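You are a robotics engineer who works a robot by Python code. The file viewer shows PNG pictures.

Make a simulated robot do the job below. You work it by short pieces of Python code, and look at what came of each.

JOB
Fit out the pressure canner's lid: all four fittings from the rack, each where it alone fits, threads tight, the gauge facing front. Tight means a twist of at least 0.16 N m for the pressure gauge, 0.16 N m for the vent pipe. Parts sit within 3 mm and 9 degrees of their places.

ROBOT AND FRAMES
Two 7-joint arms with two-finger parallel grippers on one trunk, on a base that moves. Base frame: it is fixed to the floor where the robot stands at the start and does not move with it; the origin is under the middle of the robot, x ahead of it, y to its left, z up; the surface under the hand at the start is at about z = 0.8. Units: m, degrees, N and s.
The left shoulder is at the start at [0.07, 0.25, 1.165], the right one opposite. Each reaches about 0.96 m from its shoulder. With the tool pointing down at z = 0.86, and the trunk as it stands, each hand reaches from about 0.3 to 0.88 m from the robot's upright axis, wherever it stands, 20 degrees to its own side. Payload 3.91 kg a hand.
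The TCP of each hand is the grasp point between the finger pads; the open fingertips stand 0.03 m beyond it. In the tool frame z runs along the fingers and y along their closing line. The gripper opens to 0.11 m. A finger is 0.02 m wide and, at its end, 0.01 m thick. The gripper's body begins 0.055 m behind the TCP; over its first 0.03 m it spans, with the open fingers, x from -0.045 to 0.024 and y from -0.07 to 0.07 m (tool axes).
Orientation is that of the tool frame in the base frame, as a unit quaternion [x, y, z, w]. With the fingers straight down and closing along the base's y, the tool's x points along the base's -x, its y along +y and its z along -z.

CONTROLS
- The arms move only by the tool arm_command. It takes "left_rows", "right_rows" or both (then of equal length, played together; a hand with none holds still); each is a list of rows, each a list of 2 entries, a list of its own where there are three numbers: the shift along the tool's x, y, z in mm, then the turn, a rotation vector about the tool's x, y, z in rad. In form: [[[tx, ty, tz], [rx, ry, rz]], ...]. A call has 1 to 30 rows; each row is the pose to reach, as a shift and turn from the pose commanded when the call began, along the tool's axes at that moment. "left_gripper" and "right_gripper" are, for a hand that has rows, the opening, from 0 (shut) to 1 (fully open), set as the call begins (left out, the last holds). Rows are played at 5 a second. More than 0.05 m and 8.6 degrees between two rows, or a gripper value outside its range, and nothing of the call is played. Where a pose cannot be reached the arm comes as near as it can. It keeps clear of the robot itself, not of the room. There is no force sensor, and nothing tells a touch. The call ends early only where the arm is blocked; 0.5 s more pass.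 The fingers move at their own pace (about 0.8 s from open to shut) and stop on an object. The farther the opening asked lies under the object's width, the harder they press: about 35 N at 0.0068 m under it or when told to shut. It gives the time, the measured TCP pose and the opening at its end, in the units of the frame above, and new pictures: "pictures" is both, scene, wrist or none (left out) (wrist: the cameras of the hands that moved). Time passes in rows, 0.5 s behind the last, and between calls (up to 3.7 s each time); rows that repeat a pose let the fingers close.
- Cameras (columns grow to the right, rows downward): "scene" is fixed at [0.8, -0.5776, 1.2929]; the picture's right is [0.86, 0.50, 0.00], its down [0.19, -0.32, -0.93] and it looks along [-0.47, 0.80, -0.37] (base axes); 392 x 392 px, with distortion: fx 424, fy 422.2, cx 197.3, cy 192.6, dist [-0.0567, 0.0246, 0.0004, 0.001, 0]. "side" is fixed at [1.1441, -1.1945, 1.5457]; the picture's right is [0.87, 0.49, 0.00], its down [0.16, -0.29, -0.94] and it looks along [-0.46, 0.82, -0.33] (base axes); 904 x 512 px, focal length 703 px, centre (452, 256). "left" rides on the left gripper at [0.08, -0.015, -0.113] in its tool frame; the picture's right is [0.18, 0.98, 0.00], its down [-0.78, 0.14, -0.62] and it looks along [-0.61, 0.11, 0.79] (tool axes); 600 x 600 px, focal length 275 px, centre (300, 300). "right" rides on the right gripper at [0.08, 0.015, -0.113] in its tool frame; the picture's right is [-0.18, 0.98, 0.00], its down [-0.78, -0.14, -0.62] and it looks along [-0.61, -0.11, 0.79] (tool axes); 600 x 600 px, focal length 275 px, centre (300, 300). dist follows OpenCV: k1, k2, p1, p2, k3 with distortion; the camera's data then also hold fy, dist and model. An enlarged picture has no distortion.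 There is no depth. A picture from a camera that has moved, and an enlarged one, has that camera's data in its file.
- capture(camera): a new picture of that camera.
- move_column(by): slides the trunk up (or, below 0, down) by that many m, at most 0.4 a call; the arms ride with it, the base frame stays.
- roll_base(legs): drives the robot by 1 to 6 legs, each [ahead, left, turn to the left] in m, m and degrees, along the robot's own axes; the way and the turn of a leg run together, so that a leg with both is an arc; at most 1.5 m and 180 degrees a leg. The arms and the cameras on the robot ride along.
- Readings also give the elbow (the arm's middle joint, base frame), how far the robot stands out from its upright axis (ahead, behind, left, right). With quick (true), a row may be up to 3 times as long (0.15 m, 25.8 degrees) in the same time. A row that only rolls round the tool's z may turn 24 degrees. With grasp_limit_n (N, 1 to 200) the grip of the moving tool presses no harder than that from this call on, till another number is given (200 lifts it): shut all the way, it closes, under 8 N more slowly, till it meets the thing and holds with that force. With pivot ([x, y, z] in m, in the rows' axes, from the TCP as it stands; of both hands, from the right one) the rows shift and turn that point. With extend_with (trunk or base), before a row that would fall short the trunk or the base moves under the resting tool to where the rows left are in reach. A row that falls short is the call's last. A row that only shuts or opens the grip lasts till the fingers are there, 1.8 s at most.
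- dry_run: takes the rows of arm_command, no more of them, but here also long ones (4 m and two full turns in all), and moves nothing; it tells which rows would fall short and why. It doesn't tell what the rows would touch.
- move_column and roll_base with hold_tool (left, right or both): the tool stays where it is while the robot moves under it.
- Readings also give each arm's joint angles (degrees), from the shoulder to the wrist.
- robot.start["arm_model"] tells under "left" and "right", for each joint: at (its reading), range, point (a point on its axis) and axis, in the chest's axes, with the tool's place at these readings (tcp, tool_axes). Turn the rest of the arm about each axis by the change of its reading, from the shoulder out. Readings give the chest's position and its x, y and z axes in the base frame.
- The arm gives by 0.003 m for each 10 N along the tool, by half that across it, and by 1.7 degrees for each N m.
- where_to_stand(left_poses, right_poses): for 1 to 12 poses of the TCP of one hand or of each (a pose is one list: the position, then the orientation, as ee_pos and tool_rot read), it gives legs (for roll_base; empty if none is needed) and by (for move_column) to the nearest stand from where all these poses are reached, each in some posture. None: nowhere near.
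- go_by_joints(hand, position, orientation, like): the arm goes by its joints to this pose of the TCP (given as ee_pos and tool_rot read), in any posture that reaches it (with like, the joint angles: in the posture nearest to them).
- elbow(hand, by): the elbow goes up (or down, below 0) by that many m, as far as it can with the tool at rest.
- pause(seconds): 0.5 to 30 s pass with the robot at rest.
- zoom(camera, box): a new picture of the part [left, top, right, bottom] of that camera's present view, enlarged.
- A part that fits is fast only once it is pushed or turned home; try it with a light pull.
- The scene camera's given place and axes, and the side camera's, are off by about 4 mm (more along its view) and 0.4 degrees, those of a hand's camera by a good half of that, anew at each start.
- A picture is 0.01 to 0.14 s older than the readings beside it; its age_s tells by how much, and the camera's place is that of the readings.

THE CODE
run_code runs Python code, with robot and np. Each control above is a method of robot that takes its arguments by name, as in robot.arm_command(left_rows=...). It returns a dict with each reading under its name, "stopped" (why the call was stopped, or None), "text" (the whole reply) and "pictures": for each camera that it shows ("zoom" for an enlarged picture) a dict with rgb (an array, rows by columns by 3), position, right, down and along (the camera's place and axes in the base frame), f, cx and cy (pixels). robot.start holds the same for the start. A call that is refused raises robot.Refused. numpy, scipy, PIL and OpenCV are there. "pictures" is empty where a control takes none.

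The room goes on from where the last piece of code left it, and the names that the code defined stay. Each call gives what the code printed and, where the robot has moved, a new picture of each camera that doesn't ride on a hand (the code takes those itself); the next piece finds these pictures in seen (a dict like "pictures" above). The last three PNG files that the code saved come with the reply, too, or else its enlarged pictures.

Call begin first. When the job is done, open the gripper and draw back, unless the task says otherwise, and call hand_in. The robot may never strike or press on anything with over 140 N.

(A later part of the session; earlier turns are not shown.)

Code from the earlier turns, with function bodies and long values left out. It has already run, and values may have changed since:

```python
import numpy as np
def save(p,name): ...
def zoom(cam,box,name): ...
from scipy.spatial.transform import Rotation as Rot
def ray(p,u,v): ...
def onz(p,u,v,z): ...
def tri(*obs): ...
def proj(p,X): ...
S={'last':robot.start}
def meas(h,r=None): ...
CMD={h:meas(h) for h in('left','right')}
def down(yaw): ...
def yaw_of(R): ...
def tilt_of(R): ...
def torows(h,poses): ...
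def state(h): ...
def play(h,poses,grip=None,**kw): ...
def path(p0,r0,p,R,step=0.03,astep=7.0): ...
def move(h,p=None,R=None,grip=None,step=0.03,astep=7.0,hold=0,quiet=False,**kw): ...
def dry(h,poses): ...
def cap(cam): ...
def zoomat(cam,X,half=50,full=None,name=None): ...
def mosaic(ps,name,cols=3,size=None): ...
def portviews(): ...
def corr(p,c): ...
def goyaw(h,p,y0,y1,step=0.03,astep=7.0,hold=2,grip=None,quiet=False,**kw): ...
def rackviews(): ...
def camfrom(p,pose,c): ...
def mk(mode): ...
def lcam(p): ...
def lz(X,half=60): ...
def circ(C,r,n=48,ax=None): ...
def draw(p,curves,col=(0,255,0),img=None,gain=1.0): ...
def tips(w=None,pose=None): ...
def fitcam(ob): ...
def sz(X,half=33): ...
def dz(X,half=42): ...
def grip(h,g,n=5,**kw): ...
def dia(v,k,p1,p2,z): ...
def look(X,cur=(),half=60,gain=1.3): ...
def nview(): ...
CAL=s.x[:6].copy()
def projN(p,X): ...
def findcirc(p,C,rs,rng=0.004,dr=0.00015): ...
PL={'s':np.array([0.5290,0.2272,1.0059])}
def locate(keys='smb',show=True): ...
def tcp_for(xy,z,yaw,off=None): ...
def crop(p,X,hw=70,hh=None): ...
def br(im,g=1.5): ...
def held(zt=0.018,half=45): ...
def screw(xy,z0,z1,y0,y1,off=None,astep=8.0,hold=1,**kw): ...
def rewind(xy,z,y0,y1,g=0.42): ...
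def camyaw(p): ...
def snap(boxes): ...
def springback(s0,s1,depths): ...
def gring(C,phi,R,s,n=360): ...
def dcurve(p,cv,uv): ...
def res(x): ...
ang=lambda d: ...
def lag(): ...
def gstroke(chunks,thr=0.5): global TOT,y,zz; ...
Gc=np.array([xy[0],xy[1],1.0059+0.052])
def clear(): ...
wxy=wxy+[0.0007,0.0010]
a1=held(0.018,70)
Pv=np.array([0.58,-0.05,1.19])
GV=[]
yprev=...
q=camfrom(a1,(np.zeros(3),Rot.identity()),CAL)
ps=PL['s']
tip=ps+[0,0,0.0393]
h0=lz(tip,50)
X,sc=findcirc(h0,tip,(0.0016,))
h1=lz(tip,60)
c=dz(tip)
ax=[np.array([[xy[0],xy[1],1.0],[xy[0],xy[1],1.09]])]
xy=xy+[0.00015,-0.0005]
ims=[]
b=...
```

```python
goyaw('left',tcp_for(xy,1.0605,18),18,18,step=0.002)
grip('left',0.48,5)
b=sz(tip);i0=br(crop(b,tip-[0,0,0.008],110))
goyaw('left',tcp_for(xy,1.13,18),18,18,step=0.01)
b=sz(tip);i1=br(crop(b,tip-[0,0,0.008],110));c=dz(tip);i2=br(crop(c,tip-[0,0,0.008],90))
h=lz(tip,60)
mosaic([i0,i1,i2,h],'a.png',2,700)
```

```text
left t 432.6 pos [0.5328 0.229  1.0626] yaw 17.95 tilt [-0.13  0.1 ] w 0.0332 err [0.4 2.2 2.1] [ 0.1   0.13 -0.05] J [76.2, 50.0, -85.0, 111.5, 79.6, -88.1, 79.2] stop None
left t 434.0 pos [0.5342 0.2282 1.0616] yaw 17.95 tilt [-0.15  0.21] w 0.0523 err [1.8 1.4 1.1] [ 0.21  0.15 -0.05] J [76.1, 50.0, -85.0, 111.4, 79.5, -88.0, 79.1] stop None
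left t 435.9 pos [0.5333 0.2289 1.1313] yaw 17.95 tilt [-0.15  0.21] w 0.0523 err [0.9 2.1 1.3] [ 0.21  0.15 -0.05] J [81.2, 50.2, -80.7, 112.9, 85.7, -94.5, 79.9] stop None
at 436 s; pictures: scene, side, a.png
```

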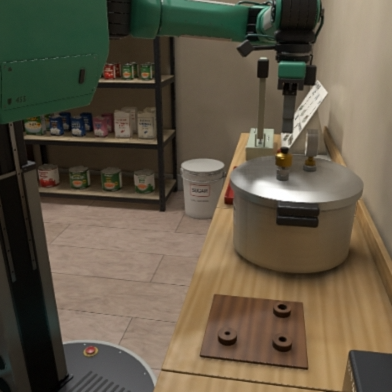

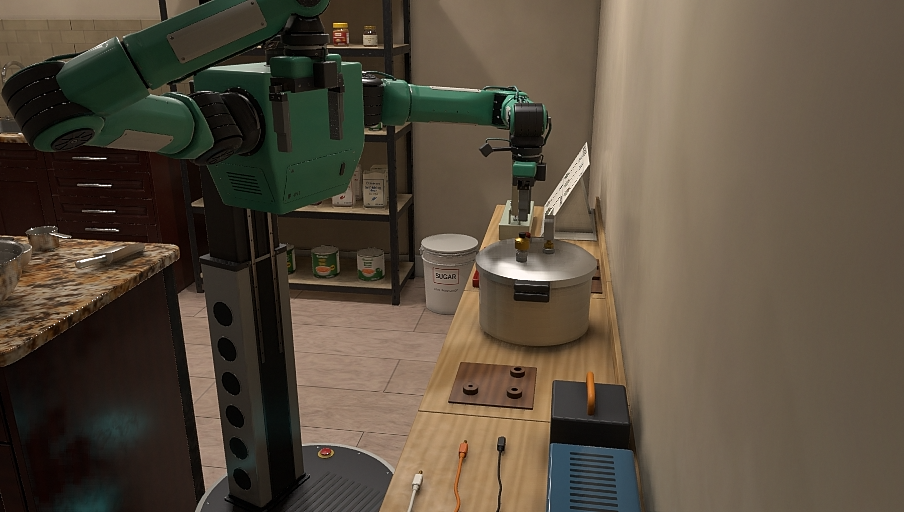

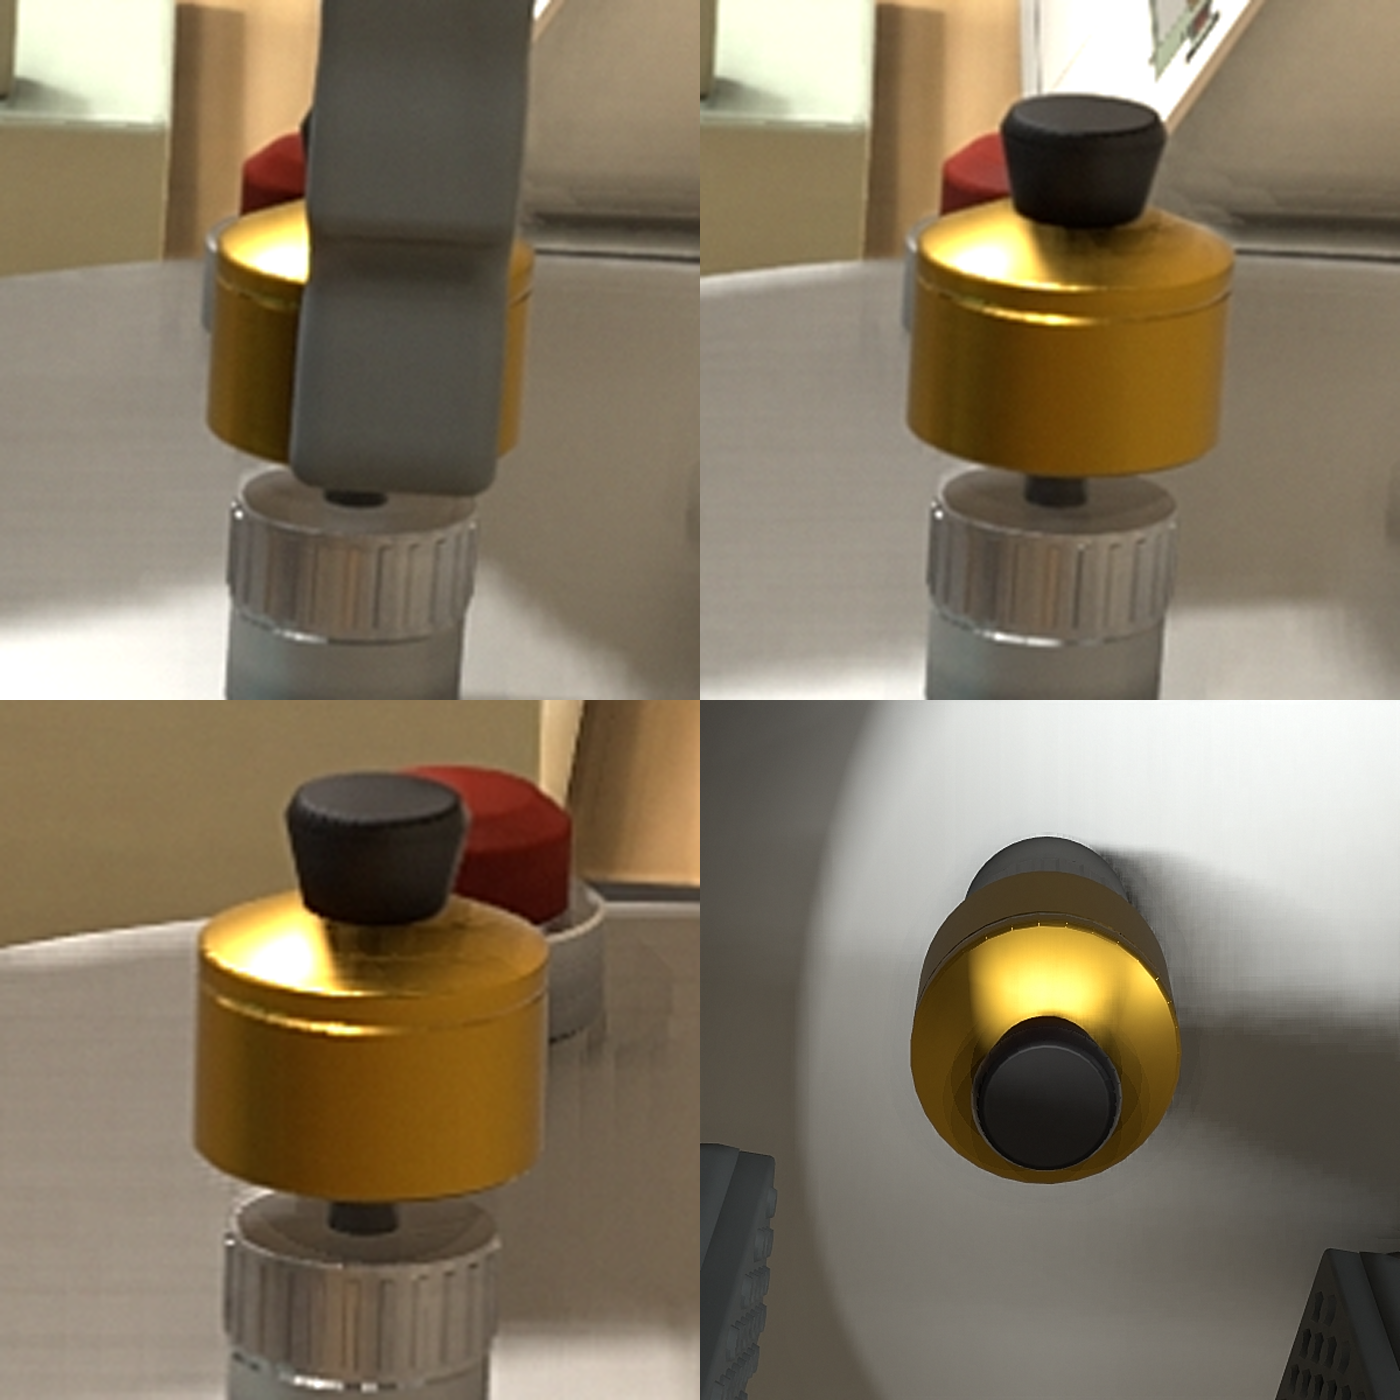

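```python
xyw=ps[:2]+[0.0006,-0.0004]
goyaw('left',[xyw[0],xyw[1],1.11],18,18,step=0.01,hold=0,quiet=True)
grip('left',0.0,6,grasp_limit_n=16)
goyaw('left',[xyw[0],xyw[1],1.094],18,18,step=0.004)
b=sz(tip);j0=br(crop(b,tip-[0,0,0.002],110))
goyaw('left',[xyw[0],xyw[1],1.081],18,18,step=0.002)
b=sz(tip);j1=br(crop(b,tip-[0,0,0.002],110))
goyaw('left',[xyw[0],xyw[1],1.095],18,18,step=0.003,hold=0)
goyaw('left',[xyw[0],xyw[1],1.16],18,18,step=0.012)
b=sz(tip);j2=br(crop(b,tip-[0,0,0.002],110))
mosaic([j0,j1,j2],'a.png',3,600)
```

```text
left t 440.5 pos [0.5291 0.2287 1.1107] yaw 17.95 tilt [-0.11 -0.02] w 0.0 err [-0.5  1.9  0.7] [-0.02  0.11 -0.05] J [79.3, 50.8, -82.0, 113.5, 83.5, -92.2, 80.0] stop None
left t 442.0 pos [0.5303 0.2288 1.0943] yaw 17.95 tilt [-0.11 -0.02] w 0.0 err [0.7 2.  0.3] [-0.02  0.11 -0.05] J [77.8, 50.6, -82.7, 113.1, 82.0, -90.9, 79.8] stop None
left t 443.9 pos [0.5292 0.2293 1.093 ] yaw 17.83 tilt [0.23 0.04] w 0.0 err [-0.4  2.5 12. ] [ 0.04 -0.23 -0.17] J [77.4, 50.6, -82.6, 112.7, 81.5, -90.7, 79.4] stop None
left t 445.2 pos [0.5305 0.2288 1.0957] yaw 17.83 tilt [-0.11 -0.02] w 0.0 err [0.9 2.  0.7] [-0.02  0.11 -0.17] J [77.7, 50.6, -82.4, 113.0, 82.0, -91.2, 79.7] stop None
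left t 446.9 pos [0.5297 0.2287 1.1602] yaw 17.83 tilt [-0.1  -0.13] w 0.0 err [0.1 1.9 0.2] [-0.13  0.1  -0.17] J [85.2, 50.7, -80.4, 113.6, 89.4, -96.4, 80.4] stop None
at 447 s; pictures: scene, side, a.png
```

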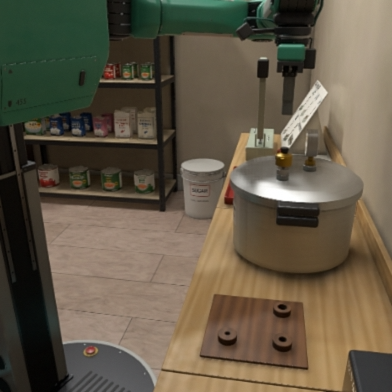

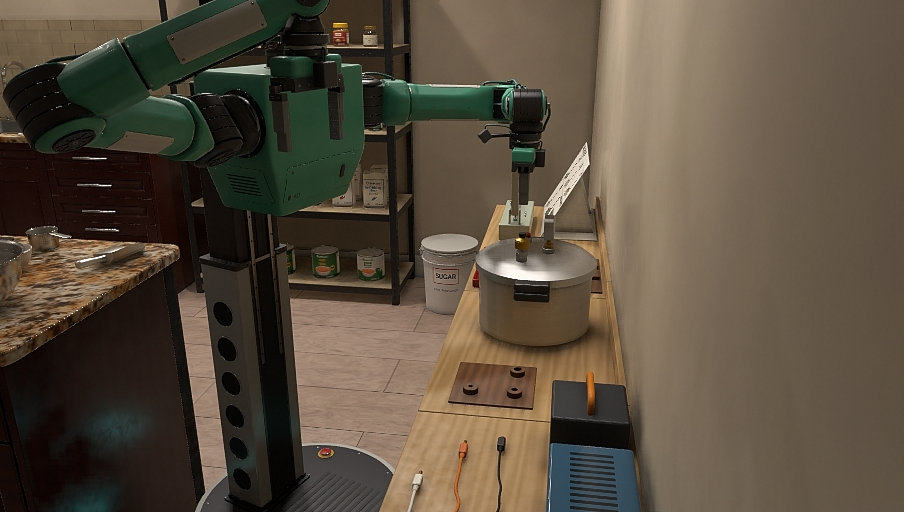

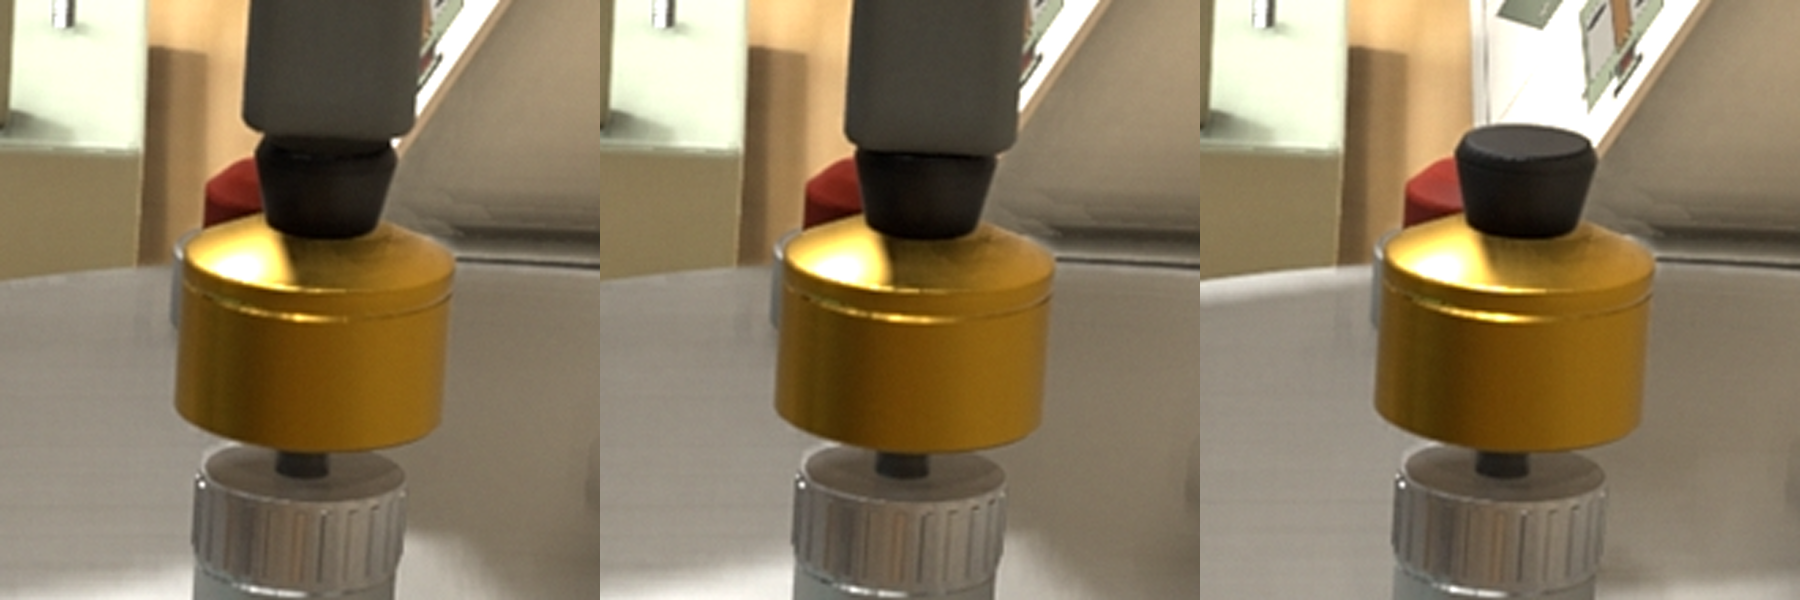

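```python
goyaw('left',[0.52,0.25,1.22],18,20,grip=1.0,hold=0,grasp_limit_n=200)
goyaw('left',[0.42,0.27,1.26],20,20)
r=robot.pause(seconds=3);S['last']=r
f=lcam(cap('left'));z1=lz([0.53,0.30,1.03],90)
cur=[gring(Gc,200.2,0.030,0.0115)]
g=lz(Gc,45)
c=dz([0.53,0.3,1.02],50)
mosaic([f,z1,draw(g,cur)],'a.png',3);save(c,'b.png')
for uv,uv0 in[]:pass
print(r['left_gripper_width'],r['right_gripper_width'],r['right_ee_pos'])
```

```text
left t 448.0 pos [0.5207 0.2527 1.2207] yaw 20.04 tilt [ 0.13 -0.09] w 0.1101 err [0.7 2.7 0.7] [-0.09 -0.13  0.04] J [89.6, 53.5, -76.5, 114.1, 95.1, -101.9, 81.0] stop None
left t 450.1 pos [0.421  0.2723 1.2609] yaw 20.04 tilt [0.11 0.02] w 0.1101 err [1.  2.3 0.9] [ 0.02 -0.11  0.04] J [93.5, 62.8, -71.9, 129.2, 104.9, -105.1, 88.7] stop None
0.1101 0.1102 [0.4287, -0.3611, 1.3795]
at 453 s; pictures: scene, side, a.png, b.png
```

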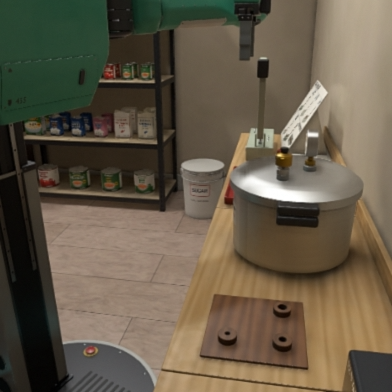

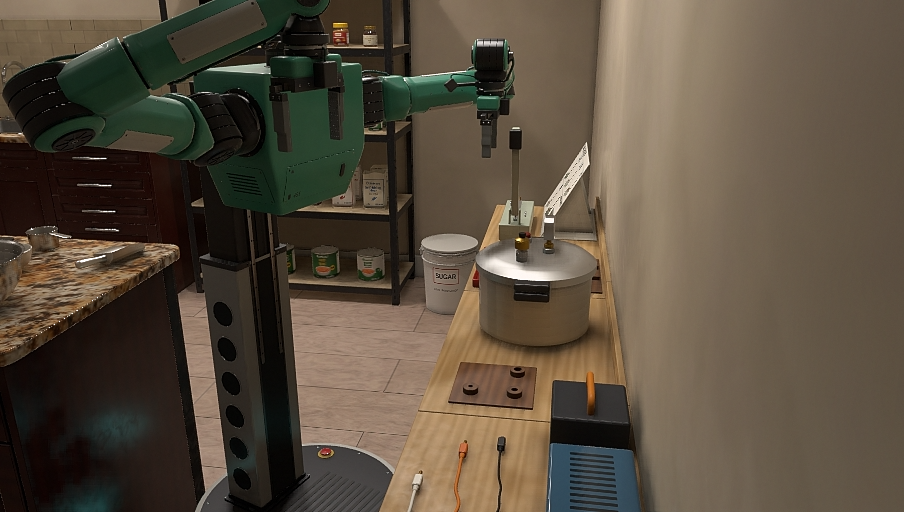

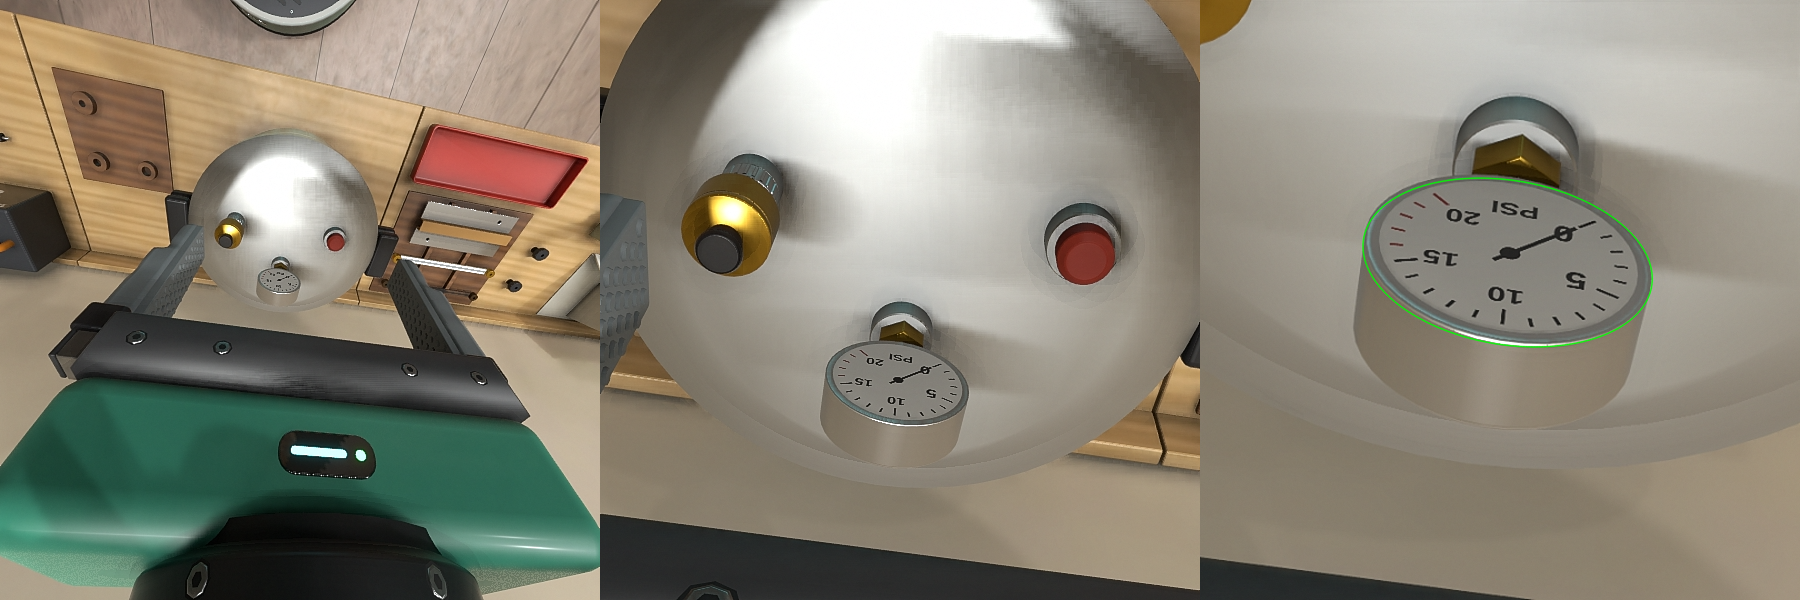

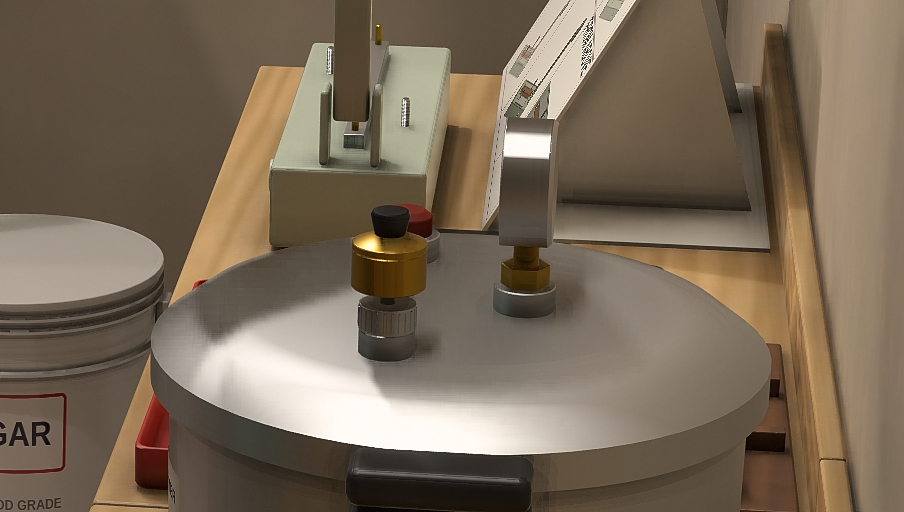

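Request:
hand_in()

```text
Handed in.
```

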